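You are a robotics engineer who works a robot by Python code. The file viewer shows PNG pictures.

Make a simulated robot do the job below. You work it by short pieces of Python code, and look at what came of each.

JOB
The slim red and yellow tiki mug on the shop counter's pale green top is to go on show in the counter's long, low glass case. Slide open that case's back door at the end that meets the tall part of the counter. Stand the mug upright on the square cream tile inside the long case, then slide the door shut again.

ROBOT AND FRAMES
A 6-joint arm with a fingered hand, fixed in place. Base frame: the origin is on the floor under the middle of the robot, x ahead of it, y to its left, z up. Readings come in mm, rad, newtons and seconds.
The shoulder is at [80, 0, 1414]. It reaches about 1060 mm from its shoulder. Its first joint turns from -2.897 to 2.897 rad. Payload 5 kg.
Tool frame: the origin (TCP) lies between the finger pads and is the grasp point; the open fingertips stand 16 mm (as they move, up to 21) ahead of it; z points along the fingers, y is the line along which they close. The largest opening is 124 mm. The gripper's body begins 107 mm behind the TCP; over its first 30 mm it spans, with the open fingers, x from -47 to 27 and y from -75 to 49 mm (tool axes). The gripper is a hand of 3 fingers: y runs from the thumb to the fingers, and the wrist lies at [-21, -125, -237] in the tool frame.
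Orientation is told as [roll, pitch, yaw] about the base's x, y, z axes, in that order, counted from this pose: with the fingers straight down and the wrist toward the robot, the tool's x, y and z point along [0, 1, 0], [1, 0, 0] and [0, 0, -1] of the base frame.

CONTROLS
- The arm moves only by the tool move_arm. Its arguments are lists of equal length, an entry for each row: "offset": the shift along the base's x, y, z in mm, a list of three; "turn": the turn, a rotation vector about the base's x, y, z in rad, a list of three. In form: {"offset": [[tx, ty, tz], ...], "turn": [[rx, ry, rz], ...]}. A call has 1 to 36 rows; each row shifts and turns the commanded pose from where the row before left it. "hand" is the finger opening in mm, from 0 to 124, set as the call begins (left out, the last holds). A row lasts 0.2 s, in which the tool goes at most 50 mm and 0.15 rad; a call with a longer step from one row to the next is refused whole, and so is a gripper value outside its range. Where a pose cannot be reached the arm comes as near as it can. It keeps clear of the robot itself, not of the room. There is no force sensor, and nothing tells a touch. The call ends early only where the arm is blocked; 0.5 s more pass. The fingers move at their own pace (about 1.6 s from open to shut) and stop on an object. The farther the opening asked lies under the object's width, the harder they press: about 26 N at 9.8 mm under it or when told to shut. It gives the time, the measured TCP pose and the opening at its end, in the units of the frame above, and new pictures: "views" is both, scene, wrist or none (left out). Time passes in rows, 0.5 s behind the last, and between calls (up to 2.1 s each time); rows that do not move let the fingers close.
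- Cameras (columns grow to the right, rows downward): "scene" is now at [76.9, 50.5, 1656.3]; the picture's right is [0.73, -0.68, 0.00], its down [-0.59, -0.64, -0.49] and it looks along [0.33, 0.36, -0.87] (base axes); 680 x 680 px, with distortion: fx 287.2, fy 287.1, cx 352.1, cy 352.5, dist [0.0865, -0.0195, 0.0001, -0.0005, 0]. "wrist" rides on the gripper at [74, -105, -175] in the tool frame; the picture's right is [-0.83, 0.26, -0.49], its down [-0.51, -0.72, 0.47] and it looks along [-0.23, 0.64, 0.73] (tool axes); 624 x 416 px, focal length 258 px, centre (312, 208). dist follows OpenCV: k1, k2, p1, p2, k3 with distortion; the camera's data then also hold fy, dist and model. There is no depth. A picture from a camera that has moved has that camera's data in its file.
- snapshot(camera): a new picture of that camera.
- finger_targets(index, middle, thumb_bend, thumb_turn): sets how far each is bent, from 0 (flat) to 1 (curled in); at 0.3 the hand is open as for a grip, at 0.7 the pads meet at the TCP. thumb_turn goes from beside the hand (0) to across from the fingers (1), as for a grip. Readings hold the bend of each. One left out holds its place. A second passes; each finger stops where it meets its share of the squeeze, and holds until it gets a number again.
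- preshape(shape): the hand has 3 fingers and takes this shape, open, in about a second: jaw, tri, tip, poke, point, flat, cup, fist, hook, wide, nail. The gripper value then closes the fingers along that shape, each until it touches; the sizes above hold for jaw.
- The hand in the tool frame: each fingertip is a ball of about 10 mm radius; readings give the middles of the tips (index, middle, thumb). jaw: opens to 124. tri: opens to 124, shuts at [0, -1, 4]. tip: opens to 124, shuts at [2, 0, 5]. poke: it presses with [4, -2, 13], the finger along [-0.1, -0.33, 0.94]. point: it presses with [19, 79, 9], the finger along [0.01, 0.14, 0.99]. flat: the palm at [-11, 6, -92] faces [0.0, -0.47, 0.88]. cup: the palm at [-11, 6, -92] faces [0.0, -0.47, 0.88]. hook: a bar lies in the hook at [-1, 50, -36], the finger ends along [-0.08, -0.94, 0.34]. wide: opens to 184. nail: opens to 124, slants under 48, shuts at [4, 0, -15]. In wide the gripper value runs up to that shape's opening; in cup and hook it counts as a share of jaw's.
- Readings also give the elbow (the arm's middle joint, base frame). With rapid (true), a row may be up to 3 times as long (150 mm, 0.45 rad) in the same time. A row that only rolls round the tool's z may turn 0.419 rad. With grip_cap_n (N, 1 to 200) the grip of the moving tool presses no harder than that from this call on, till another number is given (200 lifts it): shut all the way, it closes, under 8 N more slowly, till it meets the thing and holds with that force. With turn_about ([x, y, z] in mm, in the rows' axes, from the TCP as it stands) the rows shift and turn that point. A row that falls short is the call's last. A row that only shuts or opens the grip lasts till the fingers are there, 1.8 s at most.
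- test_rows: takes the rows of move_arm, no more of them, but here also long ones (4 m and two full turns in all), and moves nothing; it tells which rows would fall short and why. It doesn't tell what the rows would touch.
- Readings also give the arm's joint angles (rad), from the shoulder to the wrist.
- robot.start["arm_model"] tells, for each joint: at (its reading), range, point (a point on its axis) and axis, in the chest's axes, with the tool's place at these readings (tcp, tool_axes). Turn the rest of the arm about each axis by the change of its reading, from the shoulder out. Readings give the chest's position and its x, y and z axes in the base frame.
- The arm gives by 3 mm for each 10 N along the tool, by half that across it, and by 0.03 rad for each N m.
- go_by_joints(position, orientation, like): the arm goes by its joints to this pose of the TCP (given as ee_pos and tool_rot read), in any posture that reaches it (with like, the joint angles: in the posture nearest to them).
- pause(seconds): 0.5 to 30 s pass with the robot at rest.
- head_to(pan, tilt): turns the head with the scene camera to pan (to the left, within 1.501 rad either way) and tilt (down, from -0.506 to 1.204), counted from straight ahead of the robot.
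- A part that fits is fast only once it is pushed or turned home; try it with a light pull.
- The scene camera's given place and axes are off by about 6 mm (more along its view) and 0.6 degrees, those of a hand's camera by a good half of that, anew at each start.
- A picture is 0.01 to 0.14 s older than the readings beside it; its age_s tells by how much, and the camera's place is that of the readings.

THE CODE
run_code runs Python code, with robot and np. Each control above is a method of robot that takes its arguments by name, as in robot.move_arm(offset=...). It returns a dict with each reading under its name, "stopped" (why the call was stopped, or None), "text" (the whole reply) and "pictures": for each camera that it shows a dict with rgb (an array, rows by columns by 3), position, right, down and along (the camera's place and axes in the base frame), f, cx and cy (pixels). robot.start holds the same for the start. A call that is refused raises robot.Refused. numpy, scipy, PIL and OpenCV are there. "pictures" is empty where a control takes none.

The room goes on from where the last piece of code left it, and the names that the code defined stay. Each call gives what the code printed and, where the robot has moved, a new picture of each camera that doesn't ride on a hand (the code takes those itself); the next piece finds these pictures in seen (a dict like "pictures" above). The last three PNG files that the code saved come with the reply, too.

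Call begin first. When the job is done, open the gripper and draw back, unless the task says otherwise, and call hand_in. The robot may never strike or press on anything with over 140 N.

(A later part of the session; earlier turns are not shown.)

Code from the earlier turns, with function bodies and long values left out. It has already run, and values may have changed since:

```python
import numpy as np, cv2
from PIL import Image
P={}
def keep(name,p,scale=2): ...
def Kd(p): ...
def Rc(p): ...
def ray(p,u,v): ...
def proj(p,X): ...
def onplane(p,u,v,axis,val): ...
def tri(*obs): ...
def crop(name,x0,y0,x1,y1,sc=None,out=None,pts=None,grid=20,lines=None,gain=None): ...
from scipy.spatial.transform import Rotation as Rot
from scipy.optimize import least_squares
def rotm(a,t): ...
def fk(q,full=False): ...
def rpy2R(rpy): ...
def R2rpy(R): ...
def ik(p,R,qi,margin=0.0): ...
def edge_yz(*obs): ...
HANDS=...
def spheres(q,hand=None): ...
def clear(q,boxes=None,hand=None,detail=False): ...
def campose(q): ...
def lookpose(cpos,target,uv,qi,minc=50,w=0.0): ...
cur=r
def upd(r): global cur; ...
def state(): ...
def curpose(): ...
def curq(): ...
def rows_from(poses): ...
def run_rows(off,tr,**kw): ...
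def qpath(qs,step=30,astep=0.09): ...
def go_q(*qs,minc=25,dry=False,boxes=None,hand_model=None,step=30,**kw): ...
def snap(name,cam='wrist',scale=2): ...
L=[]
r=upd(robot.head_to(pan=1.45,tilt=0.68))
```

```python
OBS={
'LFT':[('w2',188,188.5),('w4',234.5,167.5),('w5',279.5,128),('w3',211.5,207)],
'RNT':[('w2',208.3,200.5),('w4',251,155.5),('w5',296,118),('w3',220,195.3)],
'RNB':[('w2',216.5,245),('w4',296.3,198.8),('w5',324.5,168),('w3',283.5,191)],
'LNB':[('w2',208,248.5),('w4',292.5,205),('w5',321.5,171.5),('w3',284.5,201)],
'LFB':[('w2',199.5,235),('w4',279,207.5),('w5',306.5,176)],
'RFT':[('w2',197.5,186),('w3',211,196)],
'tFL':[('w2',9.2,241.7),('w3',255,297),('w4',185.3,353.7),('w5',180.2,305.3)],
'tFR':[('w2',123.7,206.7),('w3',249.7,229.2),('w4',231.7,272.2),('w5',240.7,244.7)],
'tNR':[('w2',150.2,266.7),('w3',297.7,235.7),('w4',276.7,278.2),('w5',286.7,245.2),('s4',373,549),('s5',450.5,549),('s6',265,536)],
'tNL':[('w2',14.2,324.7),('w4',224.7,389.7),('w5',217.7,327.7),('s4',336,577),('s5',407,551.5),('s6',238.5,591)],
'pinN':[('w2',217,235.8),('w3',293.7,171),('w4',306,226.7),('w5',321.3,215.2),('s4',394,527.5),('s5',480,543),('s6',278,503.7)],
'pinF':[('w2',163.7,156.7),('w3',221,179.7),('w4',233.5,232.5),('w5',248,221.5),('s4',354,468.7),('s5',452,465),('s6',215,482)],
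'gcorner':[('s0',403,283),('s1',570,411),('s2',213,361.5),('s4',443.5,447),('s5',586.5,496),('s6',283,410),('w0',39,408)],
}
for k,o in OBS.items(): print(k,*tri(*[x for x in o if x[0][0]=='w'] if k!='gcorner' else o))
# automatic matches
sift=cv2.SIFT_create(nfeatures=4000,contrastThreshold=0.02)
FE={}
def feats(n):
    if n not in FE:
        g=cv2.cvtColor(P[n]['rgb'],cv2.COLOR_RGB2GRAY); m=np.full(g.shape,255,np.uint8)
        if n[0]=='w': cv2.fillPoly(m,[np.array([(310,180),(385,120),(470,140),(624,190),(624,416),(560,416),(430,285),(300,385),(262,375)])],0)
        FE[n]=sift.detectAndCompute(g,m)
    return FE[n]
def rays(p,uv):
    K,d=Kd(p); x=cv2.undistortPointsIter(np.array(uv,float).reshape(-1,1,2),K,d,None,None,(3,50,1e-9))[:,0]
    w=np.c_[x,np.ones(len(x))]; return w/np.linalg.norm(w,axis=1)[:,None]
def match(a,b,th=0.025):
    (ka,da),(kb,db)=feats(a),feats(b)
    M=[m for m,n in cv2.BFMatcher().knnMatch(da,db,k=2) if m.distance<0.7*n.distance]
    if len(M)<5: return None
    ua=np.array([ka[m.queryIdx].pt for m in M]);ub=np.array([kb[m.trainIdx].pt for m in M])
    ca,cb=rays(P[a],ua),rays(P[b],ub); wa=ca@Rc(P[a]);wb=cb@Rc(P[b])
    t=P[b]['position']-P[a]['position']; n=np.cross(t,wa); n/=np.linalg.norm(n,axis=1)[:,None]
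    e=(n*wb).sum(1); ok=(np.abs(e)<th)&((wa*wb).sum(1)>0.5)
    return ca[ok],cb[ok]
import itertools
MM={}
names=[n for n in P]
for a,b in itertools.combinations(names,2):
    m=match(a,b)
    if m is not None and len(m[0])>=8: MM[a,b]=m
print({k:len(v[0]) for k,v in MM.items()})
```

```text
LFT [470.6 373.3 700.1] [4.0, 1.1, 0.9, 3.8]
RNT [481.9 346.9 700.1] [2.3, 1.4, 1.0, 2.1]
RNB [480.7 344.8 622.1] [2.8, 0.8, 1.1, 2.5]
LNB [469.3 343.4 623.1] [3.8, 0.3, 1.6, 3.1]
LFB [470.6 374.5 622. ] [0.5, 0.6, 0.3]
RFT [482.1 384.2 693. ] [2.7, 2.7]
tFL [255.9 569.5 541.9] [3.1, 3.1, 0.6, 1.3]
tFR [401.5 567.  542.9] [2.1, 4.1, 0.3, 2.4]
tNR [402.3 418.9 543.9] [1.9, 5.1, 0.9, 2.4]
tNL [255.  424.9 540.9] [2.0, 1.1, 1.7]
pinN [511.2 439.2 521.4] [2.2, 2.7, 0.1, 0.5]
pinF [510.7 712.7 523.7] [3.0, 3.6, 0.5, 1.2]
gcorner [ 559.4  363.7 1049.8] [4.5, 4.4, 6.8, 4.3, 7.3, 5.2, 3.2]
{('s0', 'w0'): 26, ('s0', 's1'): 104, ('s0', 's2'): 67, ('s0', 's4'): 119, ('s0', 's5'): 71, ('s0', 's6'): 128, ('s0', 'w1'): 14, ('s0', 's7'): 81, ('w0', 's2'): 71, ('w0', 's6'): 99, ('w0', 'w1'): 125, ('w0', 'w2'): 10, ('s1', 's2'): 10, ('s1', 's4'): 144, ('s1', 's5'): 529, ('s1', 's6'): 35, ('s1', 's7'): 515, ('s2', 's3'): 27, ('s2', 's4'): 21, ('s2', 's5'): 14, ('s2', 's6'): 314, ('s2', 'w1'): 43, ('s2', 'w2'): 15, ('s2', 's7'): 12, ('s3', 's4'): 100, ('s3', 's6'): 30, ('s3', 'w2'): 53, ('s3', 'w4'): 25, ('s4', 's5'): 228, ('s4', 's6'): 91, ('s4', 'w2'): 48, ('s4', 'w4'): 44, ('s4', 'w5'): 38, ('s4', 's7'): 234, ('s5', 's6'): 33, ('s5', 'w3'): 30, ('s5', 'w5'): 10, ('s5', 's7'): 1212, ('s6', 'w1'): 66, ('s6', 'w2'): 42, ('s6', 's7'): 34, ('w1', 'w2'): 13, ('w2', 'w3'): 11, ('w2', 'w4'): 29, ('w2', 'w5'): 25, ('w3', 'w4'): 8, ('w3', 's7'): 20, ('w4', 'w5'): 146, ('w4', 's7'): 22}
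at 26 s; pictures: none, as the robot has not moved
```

```python
import copy
RAW={}
def rawof(n):
    if n not in RAW: RAW[n]=(np.array(P[n]['position'],float).copy(),Rc(P[n]).copy())
    return RAW[n]
def corr(n,mount,own=np.zeros(6)):
    o,R=rawof(n); m=mount+own
    return o+R.T@m[:3], Rot.from_rotvec(m[3:]).as_matrix()@R
def BA(names,MM,OBS):
    rng=np.random.default_rng(0)
    M2={k:(v[0][i],v[1][i]) for k,v in MM.items() for i in [rng.permutation(len(v[0]))[:80]]}
    OB={k:[(n,rays(P[n],[(u,v)])[0]) for n,u,v in o] for k,o in OBS.items()}
    def f(x):
        C={n:corr(n,x[:6] if n[0]=='w' else x[6:12],x[12+6*i:18+6*i]) for i,n in enumerate(names)}
        out=[x[:3]/3,x[3:6]/0.005,x[6:9]/5,x[9:12]/0.008,(x[12:].reshape(-1,6)/np.array([.7,.7,.7,.002,.002,.002])).ravel()]
        for (a,b),(ca,cb) in M2.items():
            wa=ca@C[a][1];wb=cb@C[b][1];t=C[b][0]-C[a][0]
            na=np.cross(t,wa);nb=np.cross(t,wb)
            e=(na*wb).sum(1)/np.sqrt((na**2).sum(1)+(nb**2).sum(1))/0.0015
            out.append(np.sign(e)*np.sqrt(np.log1p(e**2)))
        for k,o in OB.items():
            A=np.zeros((3,3));bb=np.zeros(3);rs=[]
            for n,c in o:
                w=c@C[n][1];Mx=np.eye(3)-np.outer(w,w);A+=Mx;bb+=Mx@C[n][0];rs.append((C[n][0],w))
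            X=np.linalg.solve(A,bb)
            for oo,w in rs: out.append(np.cross(X-oo,w)/np.linalg.norm(X-oo)/0.002)
        return np.concatenate(out)
    x0=np.zeros(12+6*len(names)); sc=np.tile([1,1,1,.002,.002,.002],len(names)+2)
    r=least_squares(f,x0,x_scale=sc,max_nfev=40)
    return r.x,r.cost
def setcam(n,mount,own=np.zeros(6)):
    o,R=corr(n,mount,own); P[n]['position']=o; P[n]['right'],P[n]['down'],P[n]['along']=R
x,c=BA(names,MM,OBS); MW,MS=x[:6],x[6:12]
print(c,MW[:3],MW[3:]*57.3,MS[:3],MS[3:]*57.3)
for i,n in enumerate(names):
    setcam(n,MW if n[0]=='w' else MS,x[12+6*i:18+6*i]); print(n,x[12+6*i:15+6*i],x[15+6*i:18+6*i]*57.3)
for k,o in OBS.items(): print(k,*tri(*o))
```

```text
439.336984469825 [-2.692  3.406 -4.723] [-0.115 -0.044  0.162] [ 1.754 -1.833  4.554] [0.68  0.239 0.667]
s0 [ 0.244 -0.232 -0.348] [ 0.03  -0.01  -0.023]
w0 [-0.233 -0.105 -0.16 ] [ 0.039 -0.065  0.009]
s1 [0.137 0.054 0.069] [0.036 0.011 0.016]
s2 [ 0.036 -0.106 -0.206] [-0.017 -0.023  0.017]
s3 [-0.006 -0.037  0.101] [-0.061  0.001 -0.029]
s4 [ 0.018  0.865 -0.455] [-0.016  0.015  0.022]
s5 [0.192 0.144 0.043] [0.032 0.021 0.011]
s6 [-0.259 -0.657  0.688] [ 0.005 -0.022  0.007]
w1 [ 0.295  0.125 -0.053] [ 0.027 -0.097 -0.001]
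w2 [ 0.051 -0.232 -0.256] [-0.014 -0.074 -0.038]
w3 [-0.038 -0.039  0.244] [-0.028  0.113  0.042]
w4 [0.131 0.258 0.478] [-0.085  0.084  0.065]
w5 [-0.353  0.178 -0.511] [ 0.043  0.033 -0.051]
s7 [-0.327 -0.067  0.197] [0.034 0.022 0.02 ]
LFT [466.6 374.4 701.6] [1.1, 0.5, 0.6, 0.9]
RNT [478.  347.7 701.7] [0.6, 0.9, 0.2, 1.3]
RNB [477.2 345.9 622.7] [0.3, 0.5, 0.5, 0.5]
LNB [465.7 344.5 623.8] [0.9, 0.5, 1.4, 0.3]
LFB [465.3 373.4 623.1] [0.9, 0.7, 0.7]
RFT [477.7 377.2 699.7] [0.2, 0.2]
tFL [250.4 571.8 541.4] [0.5, 0.2, 0.4, 0.5]
tFR [397.4 569.9 542.7] [1.1, 1.2, 0.3, 2.0]
tNR [397.4 421.7 542.4] [1.2, 2.9, 1.9, 2.3, 2.7, 2.0, 1.2]
tNL [249.7 421.8 542.1] [1.3, 0.5, 0.7, 1.2, 1.0, 1.5]
pinN [508.6 441.1 521.2] [1.0, 0.6, 0.7, 1.0, 0.8, 0.6, 1.5]
pinF [508.6 719.8 522.6] [1.1, 0.3, 0.8, 0.9, 1.0, 0.5, 1.6]
gcorner [ 554.   362.4 1047.8] [1.5, 1.1, 1.5, 1.0, 1.0, 1.5, 0.6]
at 26 s; pictures: none, as the robot has not moved
```

```python
def snap(name,cam='wrist',scale=2,save=True):
    r=robot.snapshot(camera=cam); p=r['pictures'][cam]; p['ee']=curpose(); p['q']=curq(); p['tips']=cur['fingertips']; p['head']=cur['head pan, tilt']
    P[name]=p; RAW.pop(name,None); FE.pop(name,None); setcam(name,MW if cam=='wrist' else MS)
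    if save:
        im=Image.fromarray(p['rgb']); im.resize((int(im.width*scale),int(im.height*scale)),Image.LANCZOS).save(name+'.png')
    return p
def line_xy(*obs):
    A=np.zeros((2,2));b=np.zeros(2);rs=[]
    for n,u,v in obs:
        o,w=ray(P[n],u,v);o=o[:2];w=w[:2]/np.linalg.norm(w[:2]);M=np.eye(2)-np.outer(w,w);A+=M;b+=M@o;rs.append((o,w))
    X=np.linalg.solve(A,b); return X,[round(float(abs((X-o)[0]*w[1]-(X-o)[1]*w[0])),1) for o,w in rs]
print('wall inner edge',line_xy(('w2',240.5,200),('w3',250,159.7),('w4',300,167.5),('w5',330,140)))
print('wall seam',line_xy(('w2',256,200),('w3',250,141.5),('w4',300,150),('w5',330,119)))
print('outer corner',tri(('s0',403,291),('s1',566,420),('s2',218,368),('s4',443,456),('s5',584,507),('s6',286,418)))
print('case corner',tri(('s0',396,316),('s1',538,438),('s2',230,391),('s4',435,481),('s5',558,528),('s6',289,442)))
print('rail end near',tri(('s0',392,320),('s1',531,438),('s2',227,397),('s4',430,484.5),('s5',549.5,528),('s6',286,447)))
print('rail end far',tri(('s0',388,316.5),('s1',526,431.5),('s2',220,397),('s4',425,480.5),('s5',543.5,519.5),('s6',281.5,446)))
print('bottom corner',tri(('s4',403,592),('s5',468,608),('w2',251,346),('w4',441,309),('w5',432,338)))
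print('mug top',tri(('s0',401,190),('s1',630,320),('s2',140,289.5),('s7',604.5,388.5)))
def boxl(lo,hi):
    c=[np.array([a,b,d],float) for a in (lo[0],hi[0]) for b in (lo[1],hi[1]) for d in (lo[2],hi[2])]
    return [(c[i],c[j]) for i in range(8) for j in range(i+1,8) if (c[i]!=c[j]).sum()==1]
LN=boxl((466,346,622),(478,375,702))+boxl((250,422,532),(398,571,542))+boxl((513,344,110),(531,790,942))+boxl((-700,346,925),(513,368,942))
crop('s7',200,330,680,680,sc=3,lines=LN,grid=40)
crop('w2',0,0,400,416,sc=3,lines=LN,grid=40)
crop('w5',0,0,500,416,sc=3,lines=LN,grid=40)
```

```text
wall inner edge (array([513.796, 342.954]), [0.4, 0.2, 0.2, 0.0])
wall seam (array([532.841, 340.7  ]), [0.0, 0.1, 0.3, 0.2])
outer corner (array([ 531.7,  341.6, 1050. ]), [1.8, 1.3, 1.6, 2.2, 1.4, 0.6])
case corner (array([519.2, 338.1, 954.8]), [0.3, 2.5, 2.1, 0.9, 2.4, 2.7])
rail end near (array([496.9, 335.6, 961.9]), [2.4, 1.7, 3.1, 1.1, 2.4, 3.9])
rail end far (array([499. , 354.6, 955. ]), [2.0, 3.3, 5.9, 2.4, 2.7, 4.3])
bottom corner (array([514.6, 340.4, 169.5]), [3.8, 0.5, 2.7, 7.6, 2.4])
mug top (array([ 630.4,  478.5, 1217.8]), [1.3, 0.3, 0.6, 0.6])
at 26 s; pictures: s7_c.png, w2_c.png, w5_c.png
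```

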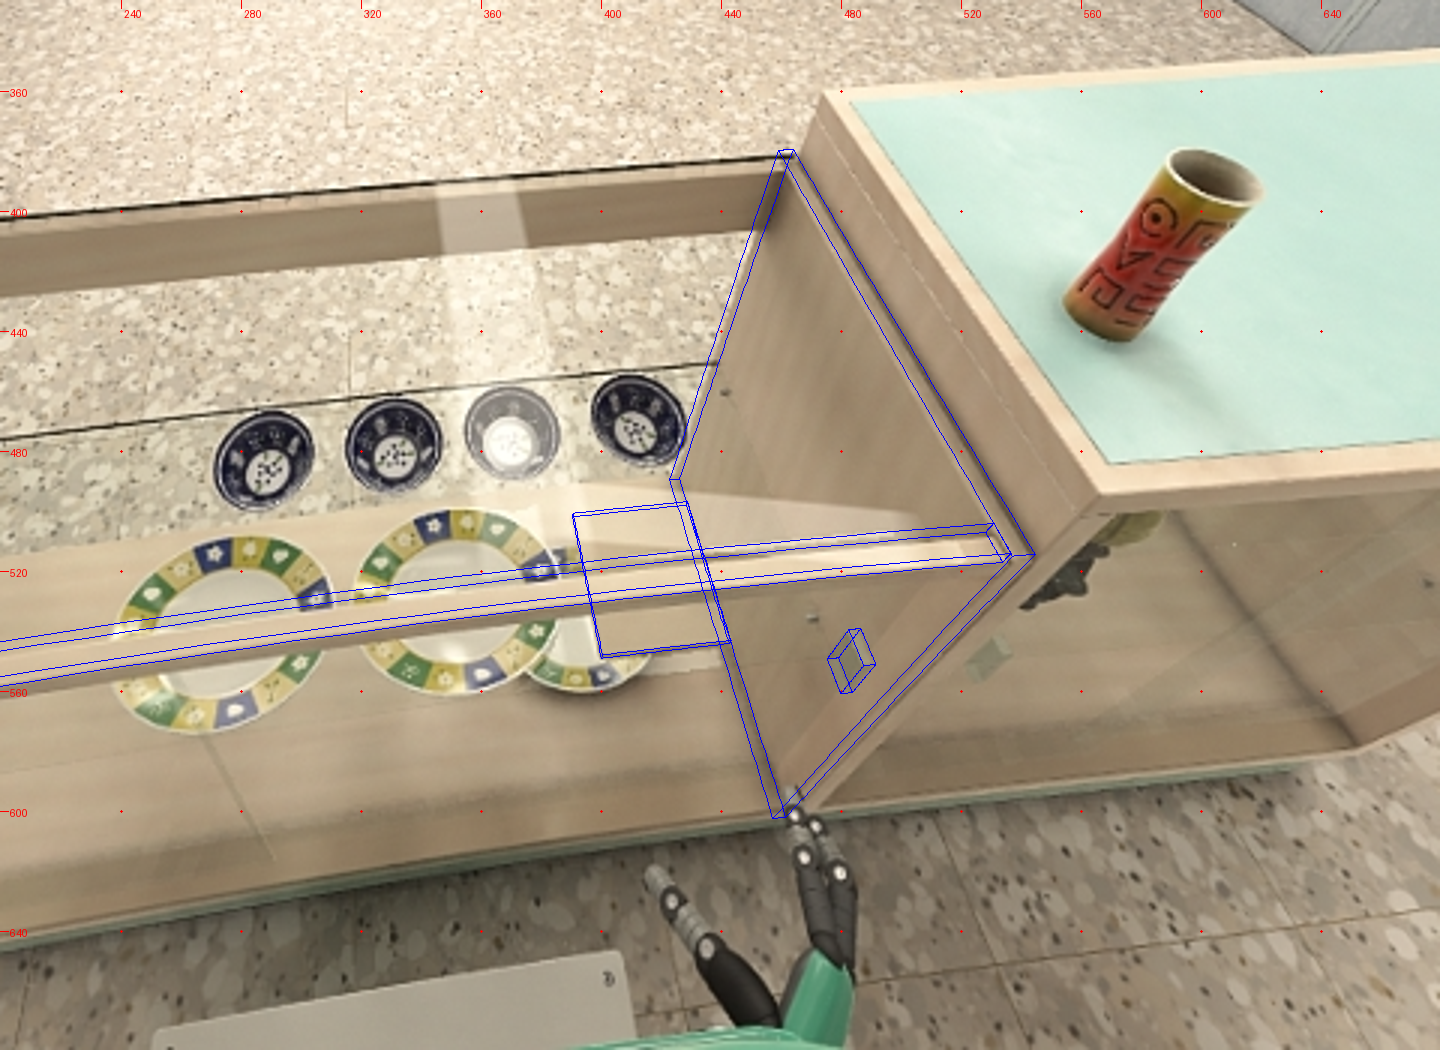

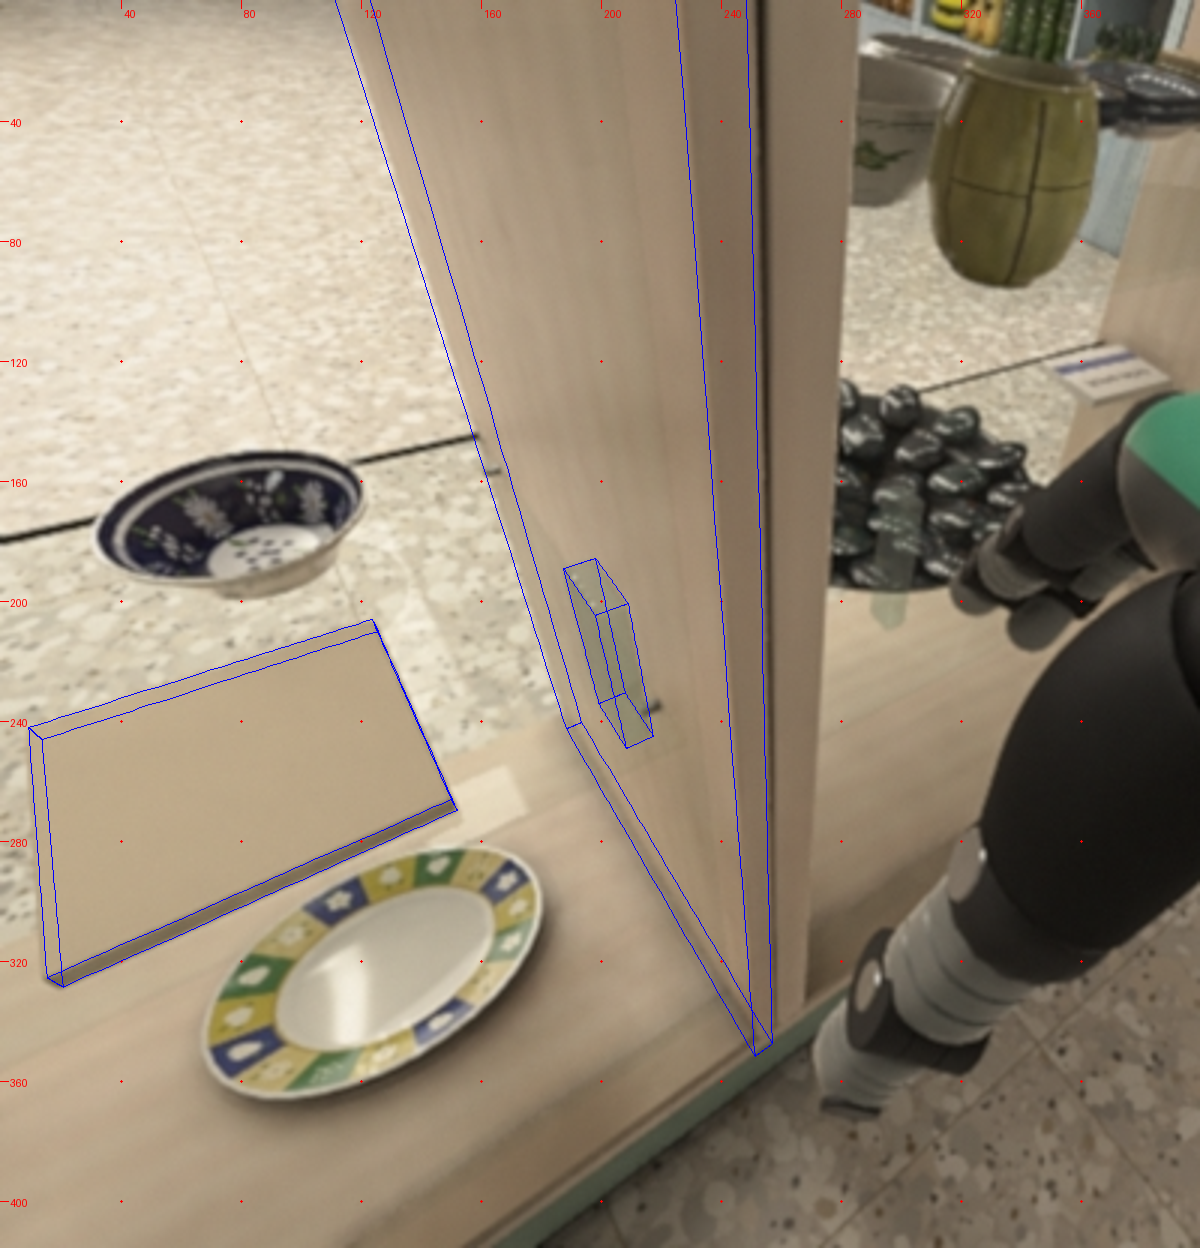

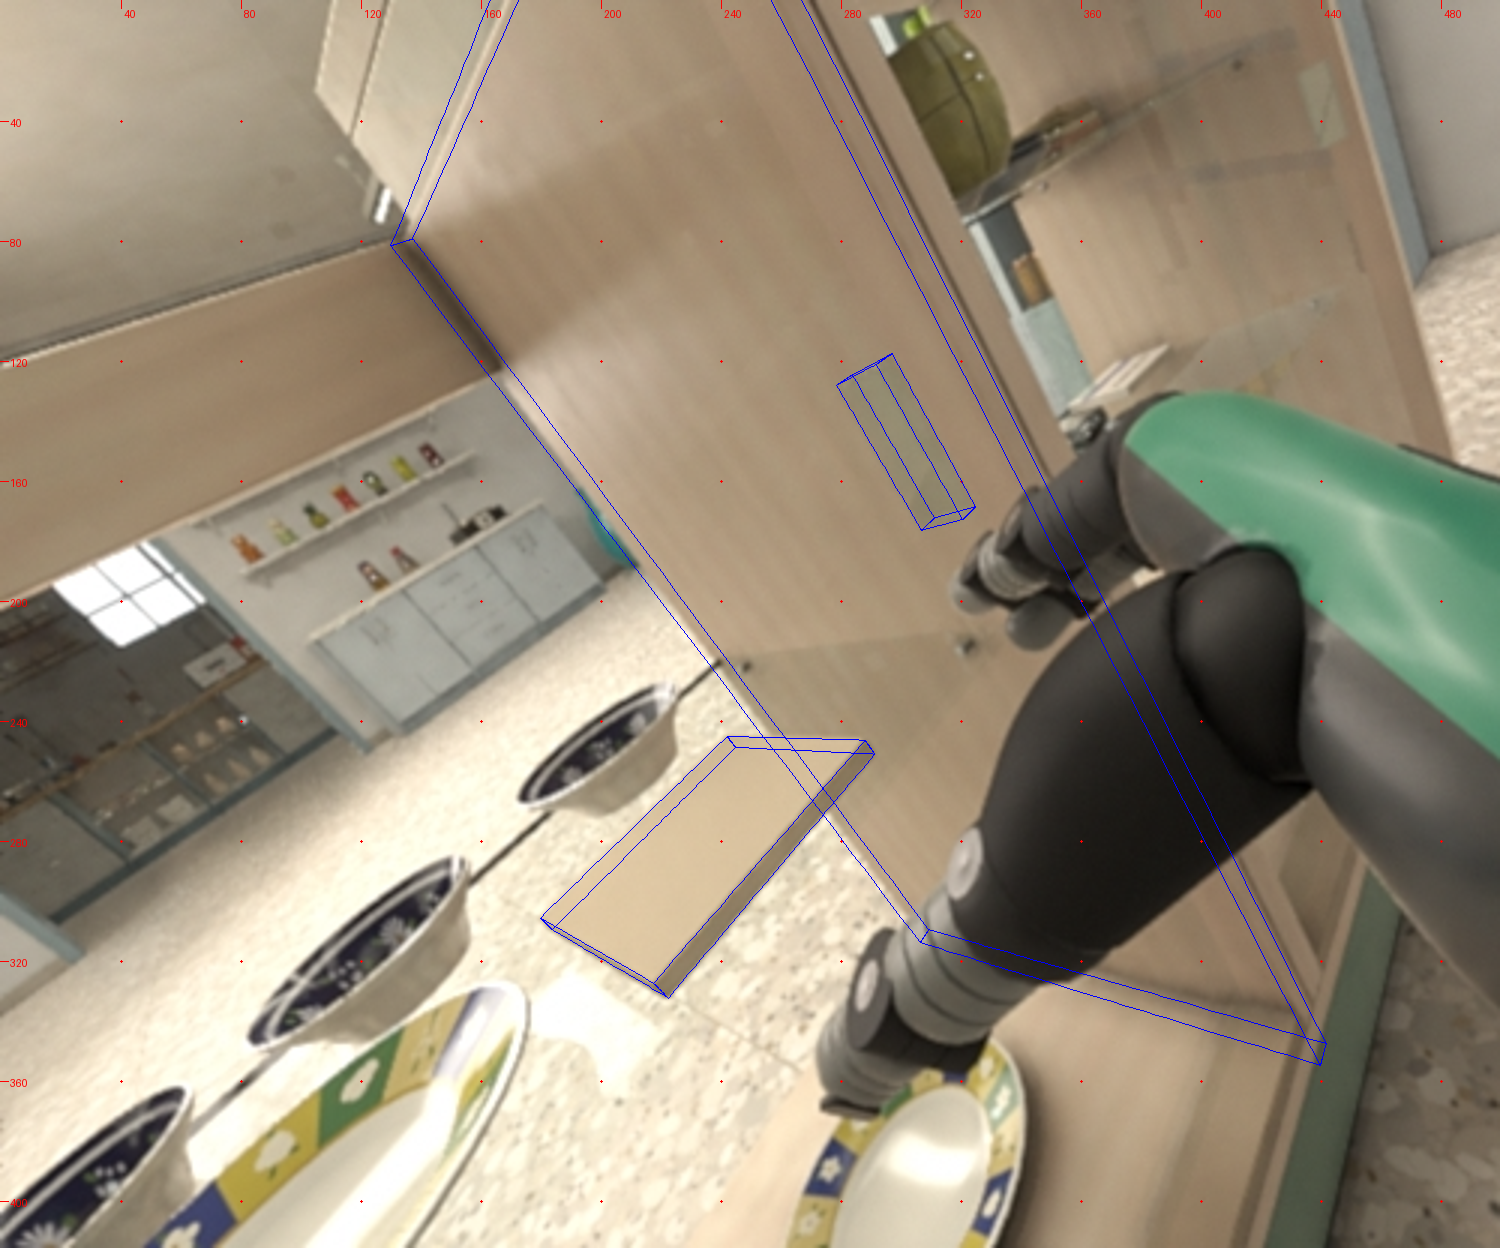

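```python
def move_to(p,R=None,step=25,astep=0.08,dry=False,**kw):
    p0,Ra=curpose(); R=Ra if R is None else R; p=np.array(p,float)
    rv=Rot.from_matrix(R@Ra.T).as_rotvec()
    n=int(np.ceil(max(np.linalg.norm(p-p0)/step,np.linalg.norm(rv)/astep,1)))
    off=[((p-p0)/n).tolist()]*n; tr=[(rv/n).tolist()]*n
    if dry: return robot.test_rows(offset=off,turn=tr)['text']
    r=run_rows(off,tr,**kw); state(); return r
def toolR(yaw,pitch,roll=0):
    # tool z heading yaw, pitched down; x up, y horizontal at roll 0
    y,p,r=np.radians([yaw,pitch,roll])
    z=np.array([np.cos(p)*np.cos(y),np.cos(p)*np.sin(y),-np.sin(p)]); yy=np.array([np.sin(y),-np.cos(y),0]); x=np.cross(yy,z)
    return np.c_[x,yy,z]@rotm(np.array([0,0,1.]),r)
qC,e=ik(np.array([420,230,680.]),toolR(85,28),L[1]); print(qC,e)
go_q(qC)
r=upd(robot.preshape(shape='point')); print(r['text'])
snap('w6'); snap('s8','scene',save=False)
crop('s8',400,520,600,680,sc=6)
```

```text
[-0.113 -0.309  0.     1.302  1.717 -0.616 -0.774] 2.876915073274368e-12
rows 8 min clearance -43.4 at 8 {'tall': (95.2, 19), 'case': (83.0, 16), 'shelves': (184.8, 5), 'base': (353.5, 16), 'mug': (419.8, 21), 'column': (-43.4, 5)}
Traceback (most recent call last):
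  File "code17", line 15, in <module>
    go_q(qC)
    ~~~~^^^^
  File "code9", line 40, in go_q
    assert min(cl)>=minc
           ^^^^^^^^^^^^^
AssertionError
at 26 s; pictures: none, as the robot has not moved
```

```python
qD=np.array([0.0,0.25,0,0.55,1.2,-1.3,-1.0]); qE=np.array([-0.1,0.45,0,0.35,0.1,-1.9,-0.3])
print(campose(qE),fk(qE)[0])
go_q(qD,qE,dry=True)
go_q(qD,qE)
snap('w6')
r=upd(robot.preshape(shape='point')); print(r['text'])
snap('w7')
```

```text
{'position': array([451.966, 124.921, 793.774]), 'right': array([ 0.557, -0.587, -0.588]), 'down': array([-0.229, -0.789,  0.571]), 'along': array([-0.798, -0.183, -0.574]), 'f': 258.1, 'cx': 312.0, 'cy': 208.0} [271.859  50.158 696.494]
rows 27 min clearance 18.4 at 5 {'tall': (86.0, 22), 'case': (18.4, 19), 'shelves': (194.8, 0), 'base': (284.5, 16), 'mug': (444.7, 23), 'column': (72.1, 0)}
rows 27 min clearance 18.4 at 5 {'tall': (86.0, 22), 'case': (18.4, 19), 'shelves': (194.8, 0), 'base': (284.5, 16), 'mug': (444.7, 23), 'column': (72.1, 0)}
Traceback (most recent call last):
  File "code18", line 5, in <module>
    go_q(qD,qE)
    ~~~~^^^^^^^
  File "code9", line 40, in go_q
    assert min(cl)>=minc
           ^^^^^^^^^^^^^
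AssertionError
at 26 s; pictures: none, as the robot has not moved
```

```python
qD0=curq()+np.array([0.12,0,0,0.05,0,0,0])
qD=np.array([0.15,0.2,0,0.55,1.2,-1.3,-1.0])
go_q(qD0,qD,qE)
snap('w6')
r=upd(robot.preshape(shape='point')); print(r['text'])
snap('w7')
```

```text
rows 29 min clearance 46.6 at 0 {'tall': (137.8, 20), 'case': (47.7, 19), 'shelves': (194.8, 0), 'base': (257.5, 16), 'mug': (483.1, 21), 'column': (46.6, 0)}
t 32.7 pos [274.4, 49.5, 694.6] rot [1.961, 1.199, 2.154] gap 123.7 q [-0.098, 0.468, 0.0, 0.314, 0.101, -1.88, -0.305] bend [0.3, 0.3, 0.3, 0.97]
t: 34.3
ee_pos: [274.5, 49.7, 694.7]
tool_rot: [1.96, 1.198, 2.154]
finger_gap: 0.2
shape: point
bend: [0.26, 0.96, 1.0, 0.65]
fingertips: [[18.7, 80.7, -2.3], [-13.9, -10.0, -62.4], [23.5, 39.7, -32.5]]
joint angles: [-0.098, 0.469, 0.0, 0.311, 0.101, -1.88, -0.307]
elbow: [302.8, 20.1, 1061.2]
chest position: [-0.4, -0.2, 1413.9]
chest axes: [[1.0, -0.0004, 0.0], [0.0004, 1.0, 0.0], [0.0, 0.0, 1.0]]
head pan, tilt: [1.45, 0.681]
at 34 s; pictures: scene, w6.png, w7.png
```

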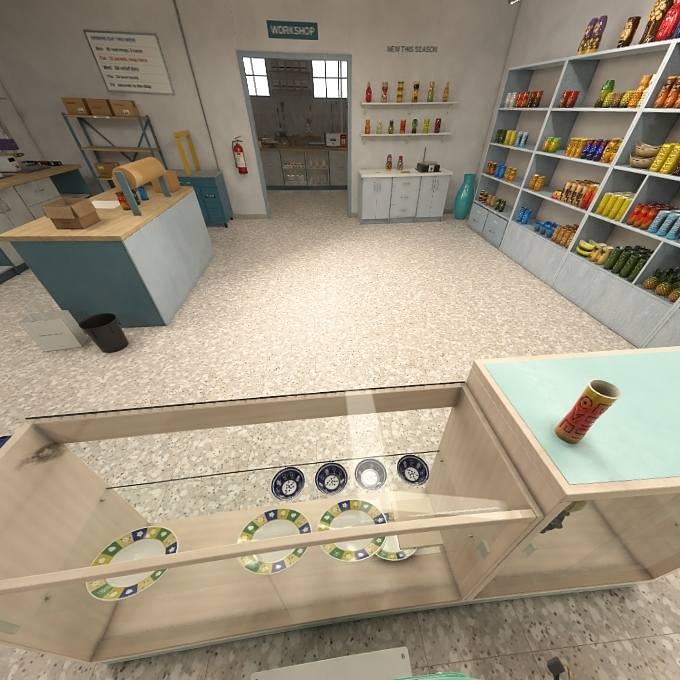

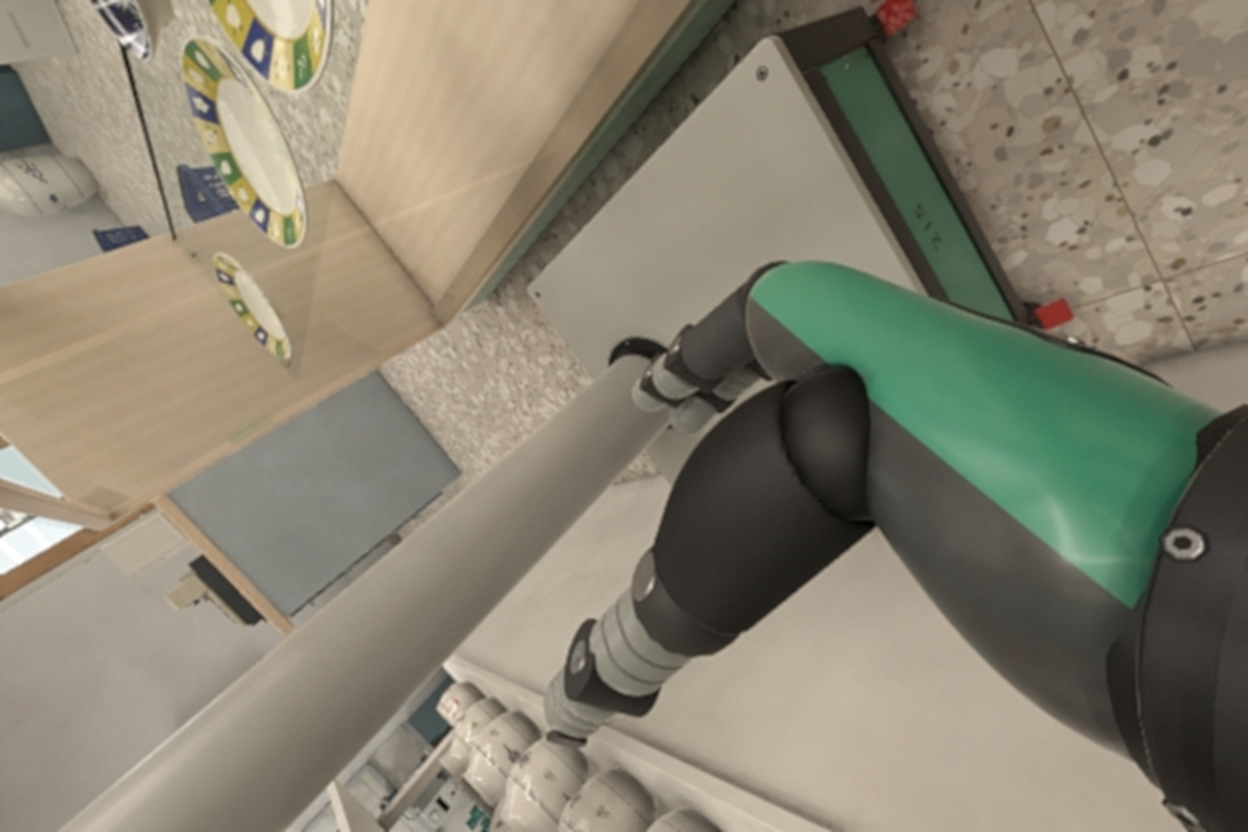

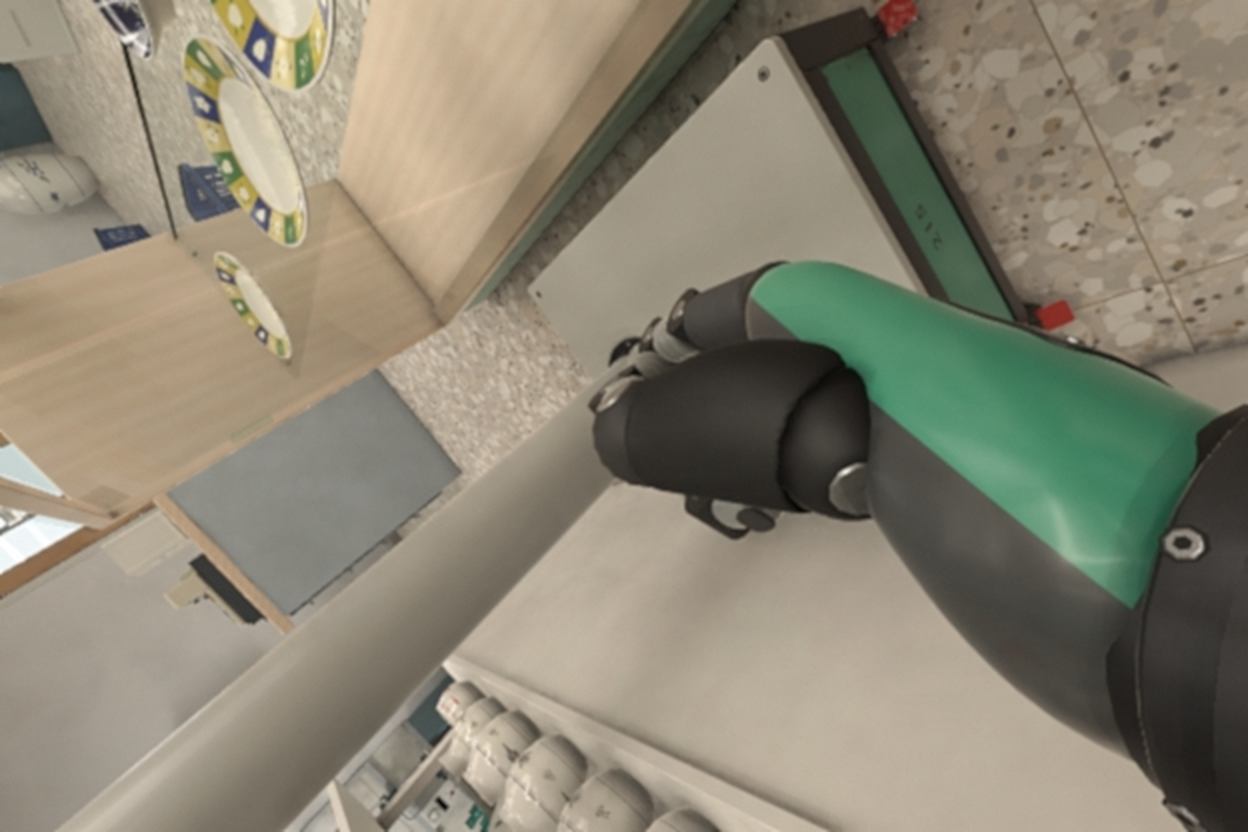

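```python
p=P['w6']
for uv in [(150,309),(250,240),(150,416),(250,302),(318,178)]:
    o,w=ray(p,*uv); print(uv,'heading',np.degrees(np.arctan2(w[1],w[0])).round(1), 'at x=-170',onplane(p,*uv,0,-170),'z200',onplane(p,*uv,2,200))
print(onplane(p,387,17,2,200),onplane(p,264,145,2,200))
BOX={'tall':([513,341,0],[1450,800,1052]),'case':([-720,341,0],[530,800,952]),'shelves':([-1500,-900,0],[1600,-260,2200]),
     'base':([-400,-260,0],[270,260,260]),'mug':([595,443,1050],[665,513,1225]),'column':([-250,-65,0],[-100,65,1400])}
def iks(p,R,margin=0.03):
    out=[]
    a=-np.arctan2(p[1],p[0]-80)
    for j1 in (a,a+0.8):
      for j5,j6,j7 in [(0,-1,0),(1.5,-.8,-1.5),(2.5,-.6,-2.5),(-1.5,-.8,1.5),(0,.6,0),(-1.2,.6,1.2),(1.5,-.8,1.5),(-1.2,.6,-2),(1.2,.6,-1.2)]:
        q,e=ik(p,R,[j1,0,0,1.1,j5,j6,j7],margin)
        if e<1 and not any(np.abs(q-o).max()<0.05 for o in out): out.append(q)
    return out
TIP=np.array([18.7,80.7,-2.3])
for xx,yaw,pit in [(496,90,25),(496,90,40),(300,100,25),(300,100,40),(125,100,25),(125,100,40),(125,80,30),(125,120,30)]:
    R=toolR(yaw,pit); p=np.array([xx,362,675])-R@TIP
    for q in iks(p,R): print(xx,yaw,pit,q,'wrist',fk(q,True)[2][5],'elbow',fk(q,True)[2][3],clear(q,detail=True)['column'])
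```

```text
(150, 309) heading -174.3 at x=-170 [-170.      62.826  809.834] z200 [45093.413  4549.702   200.   ]
(250, 240) heading -171.9 at x=-170 [-170.      35.894  565.441] z200 [-1135.497  -101.518   200.   ]
(150, 416) heading -161.3 at x=-170 [-170.     -86.451  918.729] z200 [3650.454 1206.952  200.   ]
(250, 302) heading -162.1 at x=-170 [-170.     -76.17   661.557] z200 [-2227.367  -738.76    200.   ]
(318, 178) heading -172.5 at x=-170 [-170.      42.509  262.909] z200 [-242.834   32.916  200.   ]
[213.03  247.812 200.   ] [-389.178  247.668  200.   ]
496 90 25 [-0.56  -0.131  0.     1.033  2.35  -0.426 -1.21 ] wrist [290.484 131.942 738.078] elbow [ 66.794  -8.259 997.543] (101.8, 5)
496 90 25 [-0.56  -0.131  0.     1.033 -0.791  0.426  1.931] wrist [290.458 131.971 738.094] elbow [ 66.782  -8.273 997.543] (101.8, 5)
496 90 40 [-0.638 -0.206  0.     1.299  1.107 -0.149 -0.08 ] wrist [290.486 156.12  795.49 ] elbow [ 42.552 -27.703 999.828] (77.6, 5)
300 100 25 [-1.046 -0.406  0.     1.23  -0.014  0.403  1.308] wrist [137.534  99.772 738.103] elbow [  15.703 -110.58  1017.251] (59.4, 5)
300 100 40 [-1.161 -0.474  0.     1.477  1.451  0.166 -0.246] wrist [133.36  123.558 795.488] elbow [  18.234 -141.523 1026.776] (73.9, 4)
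300 100 40 [-1.162 -0.474  0.     1.477 -1.693 -0.167  2.897] wrist [133.327 123.563 795.464] elbow [  18.279 -141.528 1026.771] (74.0, 4)
125 100 25 [-2.435 -0.333  0.     1.19  -1.421 -1.209 -2.761] wrist [-37.47   99.76  738.068] elbow [ 154.302  -64.028 1009.01 ] (24.5, 15)
125 80 30 [-2.405 -0.137  0.     1.111 -1.147 -1.462 -2.87 ] wrist [-116.258  177.42   757.878] elbow [ 92.624 -12.041 997.639] (26.3, 12)
125 120 30 [-1.877 -0.529  0.     1.358  1.052  0.529  0.464] wrist [ 58.848  65.539 757.914] elbow [ 132.383 -167.483 1035.96 ] (111.8, 15)
125 120 30 [-1.877 -0.529  0.     1.357 -2.09  -0.529 -2.677] wrist [ 58.835  65.525 757.877] elbow [ 132.379 -167.456 1035.948] (111.8, 15)
at 34 s; pictures: none, as the robot has not moved
```

```python
BOX['column']=([-205,-60,0],[-62,60,1400]); BOX['base']=([-300,-245,0],[245,245,280])
def chain(poses,qi,show=True,boxes=None,hand=None):
    Q=[];q=np.array(qi,float)
    for p,R in poses:
        q,e=ik(p,R,q,0.01); Q.append(q)
        if show: print(p.round(0),q,round(e,1),{k:v[0] for k,v in clear(q,boxes,hand,True).items() if v[0]<90})
    return Q
def tip_pose(x,y,z,yaw,pit,roll=0,tip=None):
    R=toolR(yaw,pit,roll); return np.array([x,y,z],float)-R@(TIP if tip is None else tip),R
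for pit in (20,28):
    print(pit); chain([tip_pose(x,362,662,np.interp(x,[150,330,496],[114,96,92]),pit) for x in np.linspace(496,150,9)],[-0.56,-0.131,0,1.033,-0.791,0.426,1.931])
for yaw,pit in [(90,30),(105,25),(105,35),(90,45),(80,40)]:
    for q in iks(np.array([324,496,660.]),toolR(yaw,pit)): print('place',yaw,pit,q,fk(q,True)[2][5])
for yaw,pit in [(60,25),(75,25),(75,35),(90,30)]:
    for q in iks(np.array([630,478,1167.]),toolR(yaw,pit)): print('pick',yaw,pit,q,fk(q,True)[2][3],clear(q,detail=True))
```

```text
20
[415. 355. 644.] [-0.503 -0.037  0.     0.801 -0.732  0.638  1.856] 0.0 {'tall': 6.2, 'case': -36.9, 'column': 82.9}
[372. 353. 644.] [-0.576 -0.123  0.     0.889 -0.655  0.612  1.81 ] 0.0 {'tall': 48.8, 'case': -36.7, 'column': 66.8}
[329. 352. 644.] [-0.676 -0.197  0.     0.955 -0.519  0.588  1.717] 0.0 {'case': -36.6, 'column': 43.4}
[286. 351. 644.] [-0.82  -0.26   0.     1.002 -0.297  0.569  1.562] 0.0 {'case': -36.4, 'column': 29.8}
[243. 348. 644.] [-1.007 -0.311  0.     1.034 -0.01   0.571  1.362] 0.0 {'case': -36.1, 'column': 30.1}
[201. 342. 644.] [-1.134 -0.352  0.     1.056  0.08   0.591  1.301] 0.0 {'case': -35.4, 'column': 38.3}
[160. 337. 644.] [-1.321 -0.384  0.     1.071  0.264  0.62   1.182] 0.0 {'case': -34.6, 'shelves': 79.8, 'column': 57.7}
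[119. 331. 644.] [-1.583 -0.404  0.     1.079  0.545  0.678  1.012] 0.0 {'case': -33.9, 'shelves': 68.0, 'column': 77.1}
[ 78. 325. 644.] [-1.9   -0.411  0.     1.081  0.859  0.779  0.844] 0.0 {'case': -33.1, 'shelves': 72.2, 'column': 72.8}
28
[416. 352. 644.] [-0.532 -0.117  0.     1.015 -0.935  0.427  2.007] 0.0 {'tall': 6.2, 'case': -35.2, 'column': 68.7}
[373. 351. 644.] [-0.609 -0.196  0.     1.086 -0.818  0.397  1.92 ] 0.0 {'tall': 48.8, 'case': -35.0, 'column': 42.2}
[329. 350. 644.] [-0.713 -0.266  0.     1.141 -0.613  0.365  1.758] 0.0 {'case': -34.8, 'column': 23.0}
[286. 348. 644.] [-0.859 -0.326  0.     1.182 -0.266  0.34   1.477] 0.0 {'case': -34.7, 'column': 15.2}
[244. 346. 644.] [-1.046 -0.375  0.     1.21   0.173  0.356  1.123] 0.0 {'case': -34.4, 'column': 27.9}
[202. 340. 644.] [-1.179 -0.416  0.     1.23   0.303  0.386  1.025] 0.0 {'case': -33.7, 'shelves': 73.4, 'column': 43.0}
[160. 334. 644.] [-1.366 -0.447  0.     1.243  0.533  0.435  0.858] 0.0 {'case': -33.0, 'shelves': 54.0, 'column': 61.5}
[120. 328. 644.] [-1.617 -0.467  0.     1.251  0.828  0.524  0.666] 0.0 {'case': -32.2, 'shelves': 43.3, 'column': 78.7}
[ 79. 323. 644.] [-1.91  -0.474  0.     1.253  1.108  0.652  0.516] 0.0 {'case': -31.5, 'shelves': 49.3, 'column': 69.9}
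place 90 30 [-1.167 -0.046  0.     1.027  1.074  0.326  0.314] [199.182 279.689 760.258]
place 90 30 [-1.167 -0.046  0.     1.027 -2.069 -0.326 -2.826] [199.16  279.688 760.223]
place 105 25 [-0.937  0.006  0.     0.9    2.584 -0.366 -1.386] [261.472 247.096 740.995]
place 105 25 [-0.937  0.006  0.     0.9   -0.556  0.366  1.754] [261.444 247.118 741.017]
place 105 35 [-0.98  -0.048  0.     1.092  2.023 -0.108 -0.904] [256.954 263.975 778.712]
place 105 35 [-0.98  -0.048  0.     1.092 -1.115  0.108  2.234] [256.917 263.994 778.711]
place 90 45 [-1.207 -0.06   0.     1.216 -1.029 -0.435  2.282] [199.155 313.016 812.807]
place 90 45 [-1.206 -0.06   0.     1.216  2.114  0.435 -0.861] [199.187 312.99  812.814]
place 80 40 [-1.308 -0.031  0.     1.133  1.853  0.604 -0.407] [167.113 325.019 796.289]
place 80 40 [-1.308 -0.031  0.     1.133 -1.289 -0.604  2.736] [167.084 325.04  796.27 ]
pick 60 25 [-0.81   0.339  0.     1.949 -0.473 -1.143  1.67 ] [ 200.503  126.647 1035.903] {'tall': (84.4, 20), 'case': (130.7, 9), 'shelves': (232.8, 0), 'base': (690.9, 5), 'mug': (0.5, 24), 'column': (112.9, 0)}
pick 75 25 [-0.669  0.33   0.     1.964 -0.058 -1.068  1.343] [ 214.32   106.295 1034.296] {'tall': (84.4, 20), 'case': (154.3, 9), 'shelves': (226.7, 0), 'base': (689.3, 5), 'mug': (3.6, 23), 'column': (117.0, 0)}
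pick 75 35 [-0.691  0.413  0.     1.956 -0.116 -1.279  1.263] [ 235.932  128.912 1049.915] {'tall': (85.0, 20), 'case': (154.6, 9), 'shelves': (233.5, 0), 'base': (704.9, 5), 'mug': (-0.7, 23), 'column': (123.5, 0)}
pick 90 30 [-0.552  0.408  0.     1.901  0.3   -1.183  0.996] [ 250.656  105.055 1048.856] {'tall': (84.6, 20), 'case': (174.4, 9), 'shelves': (226.4, 0), 'base': (703.9, 5), 'mug': (-2.4, 23), 'column': (127.9, 0)}
at 34 s; pictures: none, as the robot has not moved
```

```python
POINT=[([18.7,80.7,-2.3],10.5),([17,78,-22],11),([14,74,-42],13),([23.5,39.7,-32.5],12),([25,15,-35],15),([20,-15,-55],22),([-14,30,-45],20),([-4,55,-60],28)]+HANDS[8:]
qpre,e=ik(*tip_pose(496,290,660,92,20),[-0.503,-0.037,0,0.801,-0.732,0.638,1.856]); print(qpre,e)
q1=np.array([0.05,0.1,0,0.8,-0.7,-0.3,1.85]); q2=q1.copy(); q2[5]=0.35
go_q(q1,q2,qpre,dry=True,hand_model=POINT)
go_q(q1,hand_model=POINT)
p2,R2=fk(q2)
r=upd(robot.go_by_joints(position=p2.tolist(),orientation=R2rpy(R2).tolist(),like=q2.tolist())); state()
```

```text
[-0.218 -0.095  0.     0.853 -1.073  0.797  2.034] 5.140920387057665e-13
rows 54 min clearance 40.5 at 54 {'tall': (43.3, 16), 'case': (40.5, 16), 'shelves': (194.8, 0), 'base': (369.0, 26), 'mug': (420.0, 16), 'column': (76.7, 0)}
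rows 34 min clearance 100.8 at 34 {'tall': (293.8, 28), 'case': (284.4, 5), 'shelves': (131.5, 23), 'base': (405.4, 25), 'mug': (502.2, 28), 'column': (100.8, 0)}
t 42.1 pos [589.3, -31.0, 536.1] rot [0.544, 0.166, -1.062] gap 119.2 q [0.056, 0.091, 0.0, 0.819, -0.661, -0.305, 1.805] bend [0.28, 1.0, 0.99, 0.87]
t 43.7 pos [658.2, 76.3, 652.7] rot [1.083, 0.008, -0.679] gap 119.2 q [0.051, 0.098, 0.0, 0.806, -0.707, 0.347, 1.854] bend [0.28, 1.0, 0.99, 0.87]
at 44 s; pictures: scene
```

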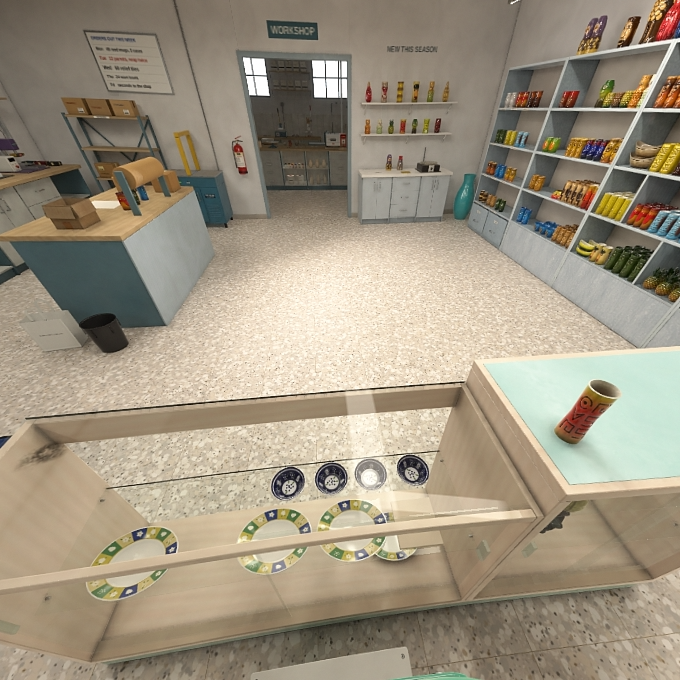

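```python
print(cur['fingertips'],cur['shape'])
go_q(qpre,hand_model=POINT)
print(cur['fingertips'])
r=upd(robot.head_to(pan=0.9,tilt=0.68))
snap('s8','scene',save=False); snap('w8')
def tipw(i=0):
    p,R=curpose(); return p+R@np.array(cur['fingertips'][i])
print(tipw(0),tipw(1),tipw(2))
u,v=proj(P['s8'],tipw())[0].astype(int)
crop('s8',u-70,v-70,u+70,min(680,v+90),sc=8,pts=[tipw(0),tipw(1),tipw(2)],lines=LN[:12])
```

```text
[[19.6, 78.5, 1.0], [-13.9, -9.0, -69.0], [22.9, 36.9, -32.9]] point
rows 12 min clearance 40.5 at 12 {'tall': (43.3, 16), 'case': (40.5, 16), 'shelves': (194.8, 0), 'base': (369.0, 26), 'mug': (420.0, 16), 'column': (76.7, 0)}
t 46.5 pos [415.5, 283.9, 640.2] rot [1.222, 0.003, 0.037] gap 119.2 q [-0.22, -0.091, 0.0, 0.843, -1.07, 0.799, 2.03] bend [0.28, 1.0, 0.99, 0.87]
[[19.6, 78.5, 1.0], [-13.9, -9.0, -69.0], [22.9, 36.9, -32.9]]
[493.953 294.14  657.785] [409.333 213.721 650.664] [453.592 261.894 672.68 ]
at 48 s; pictures: scene, w8.png, s8_c.png
```

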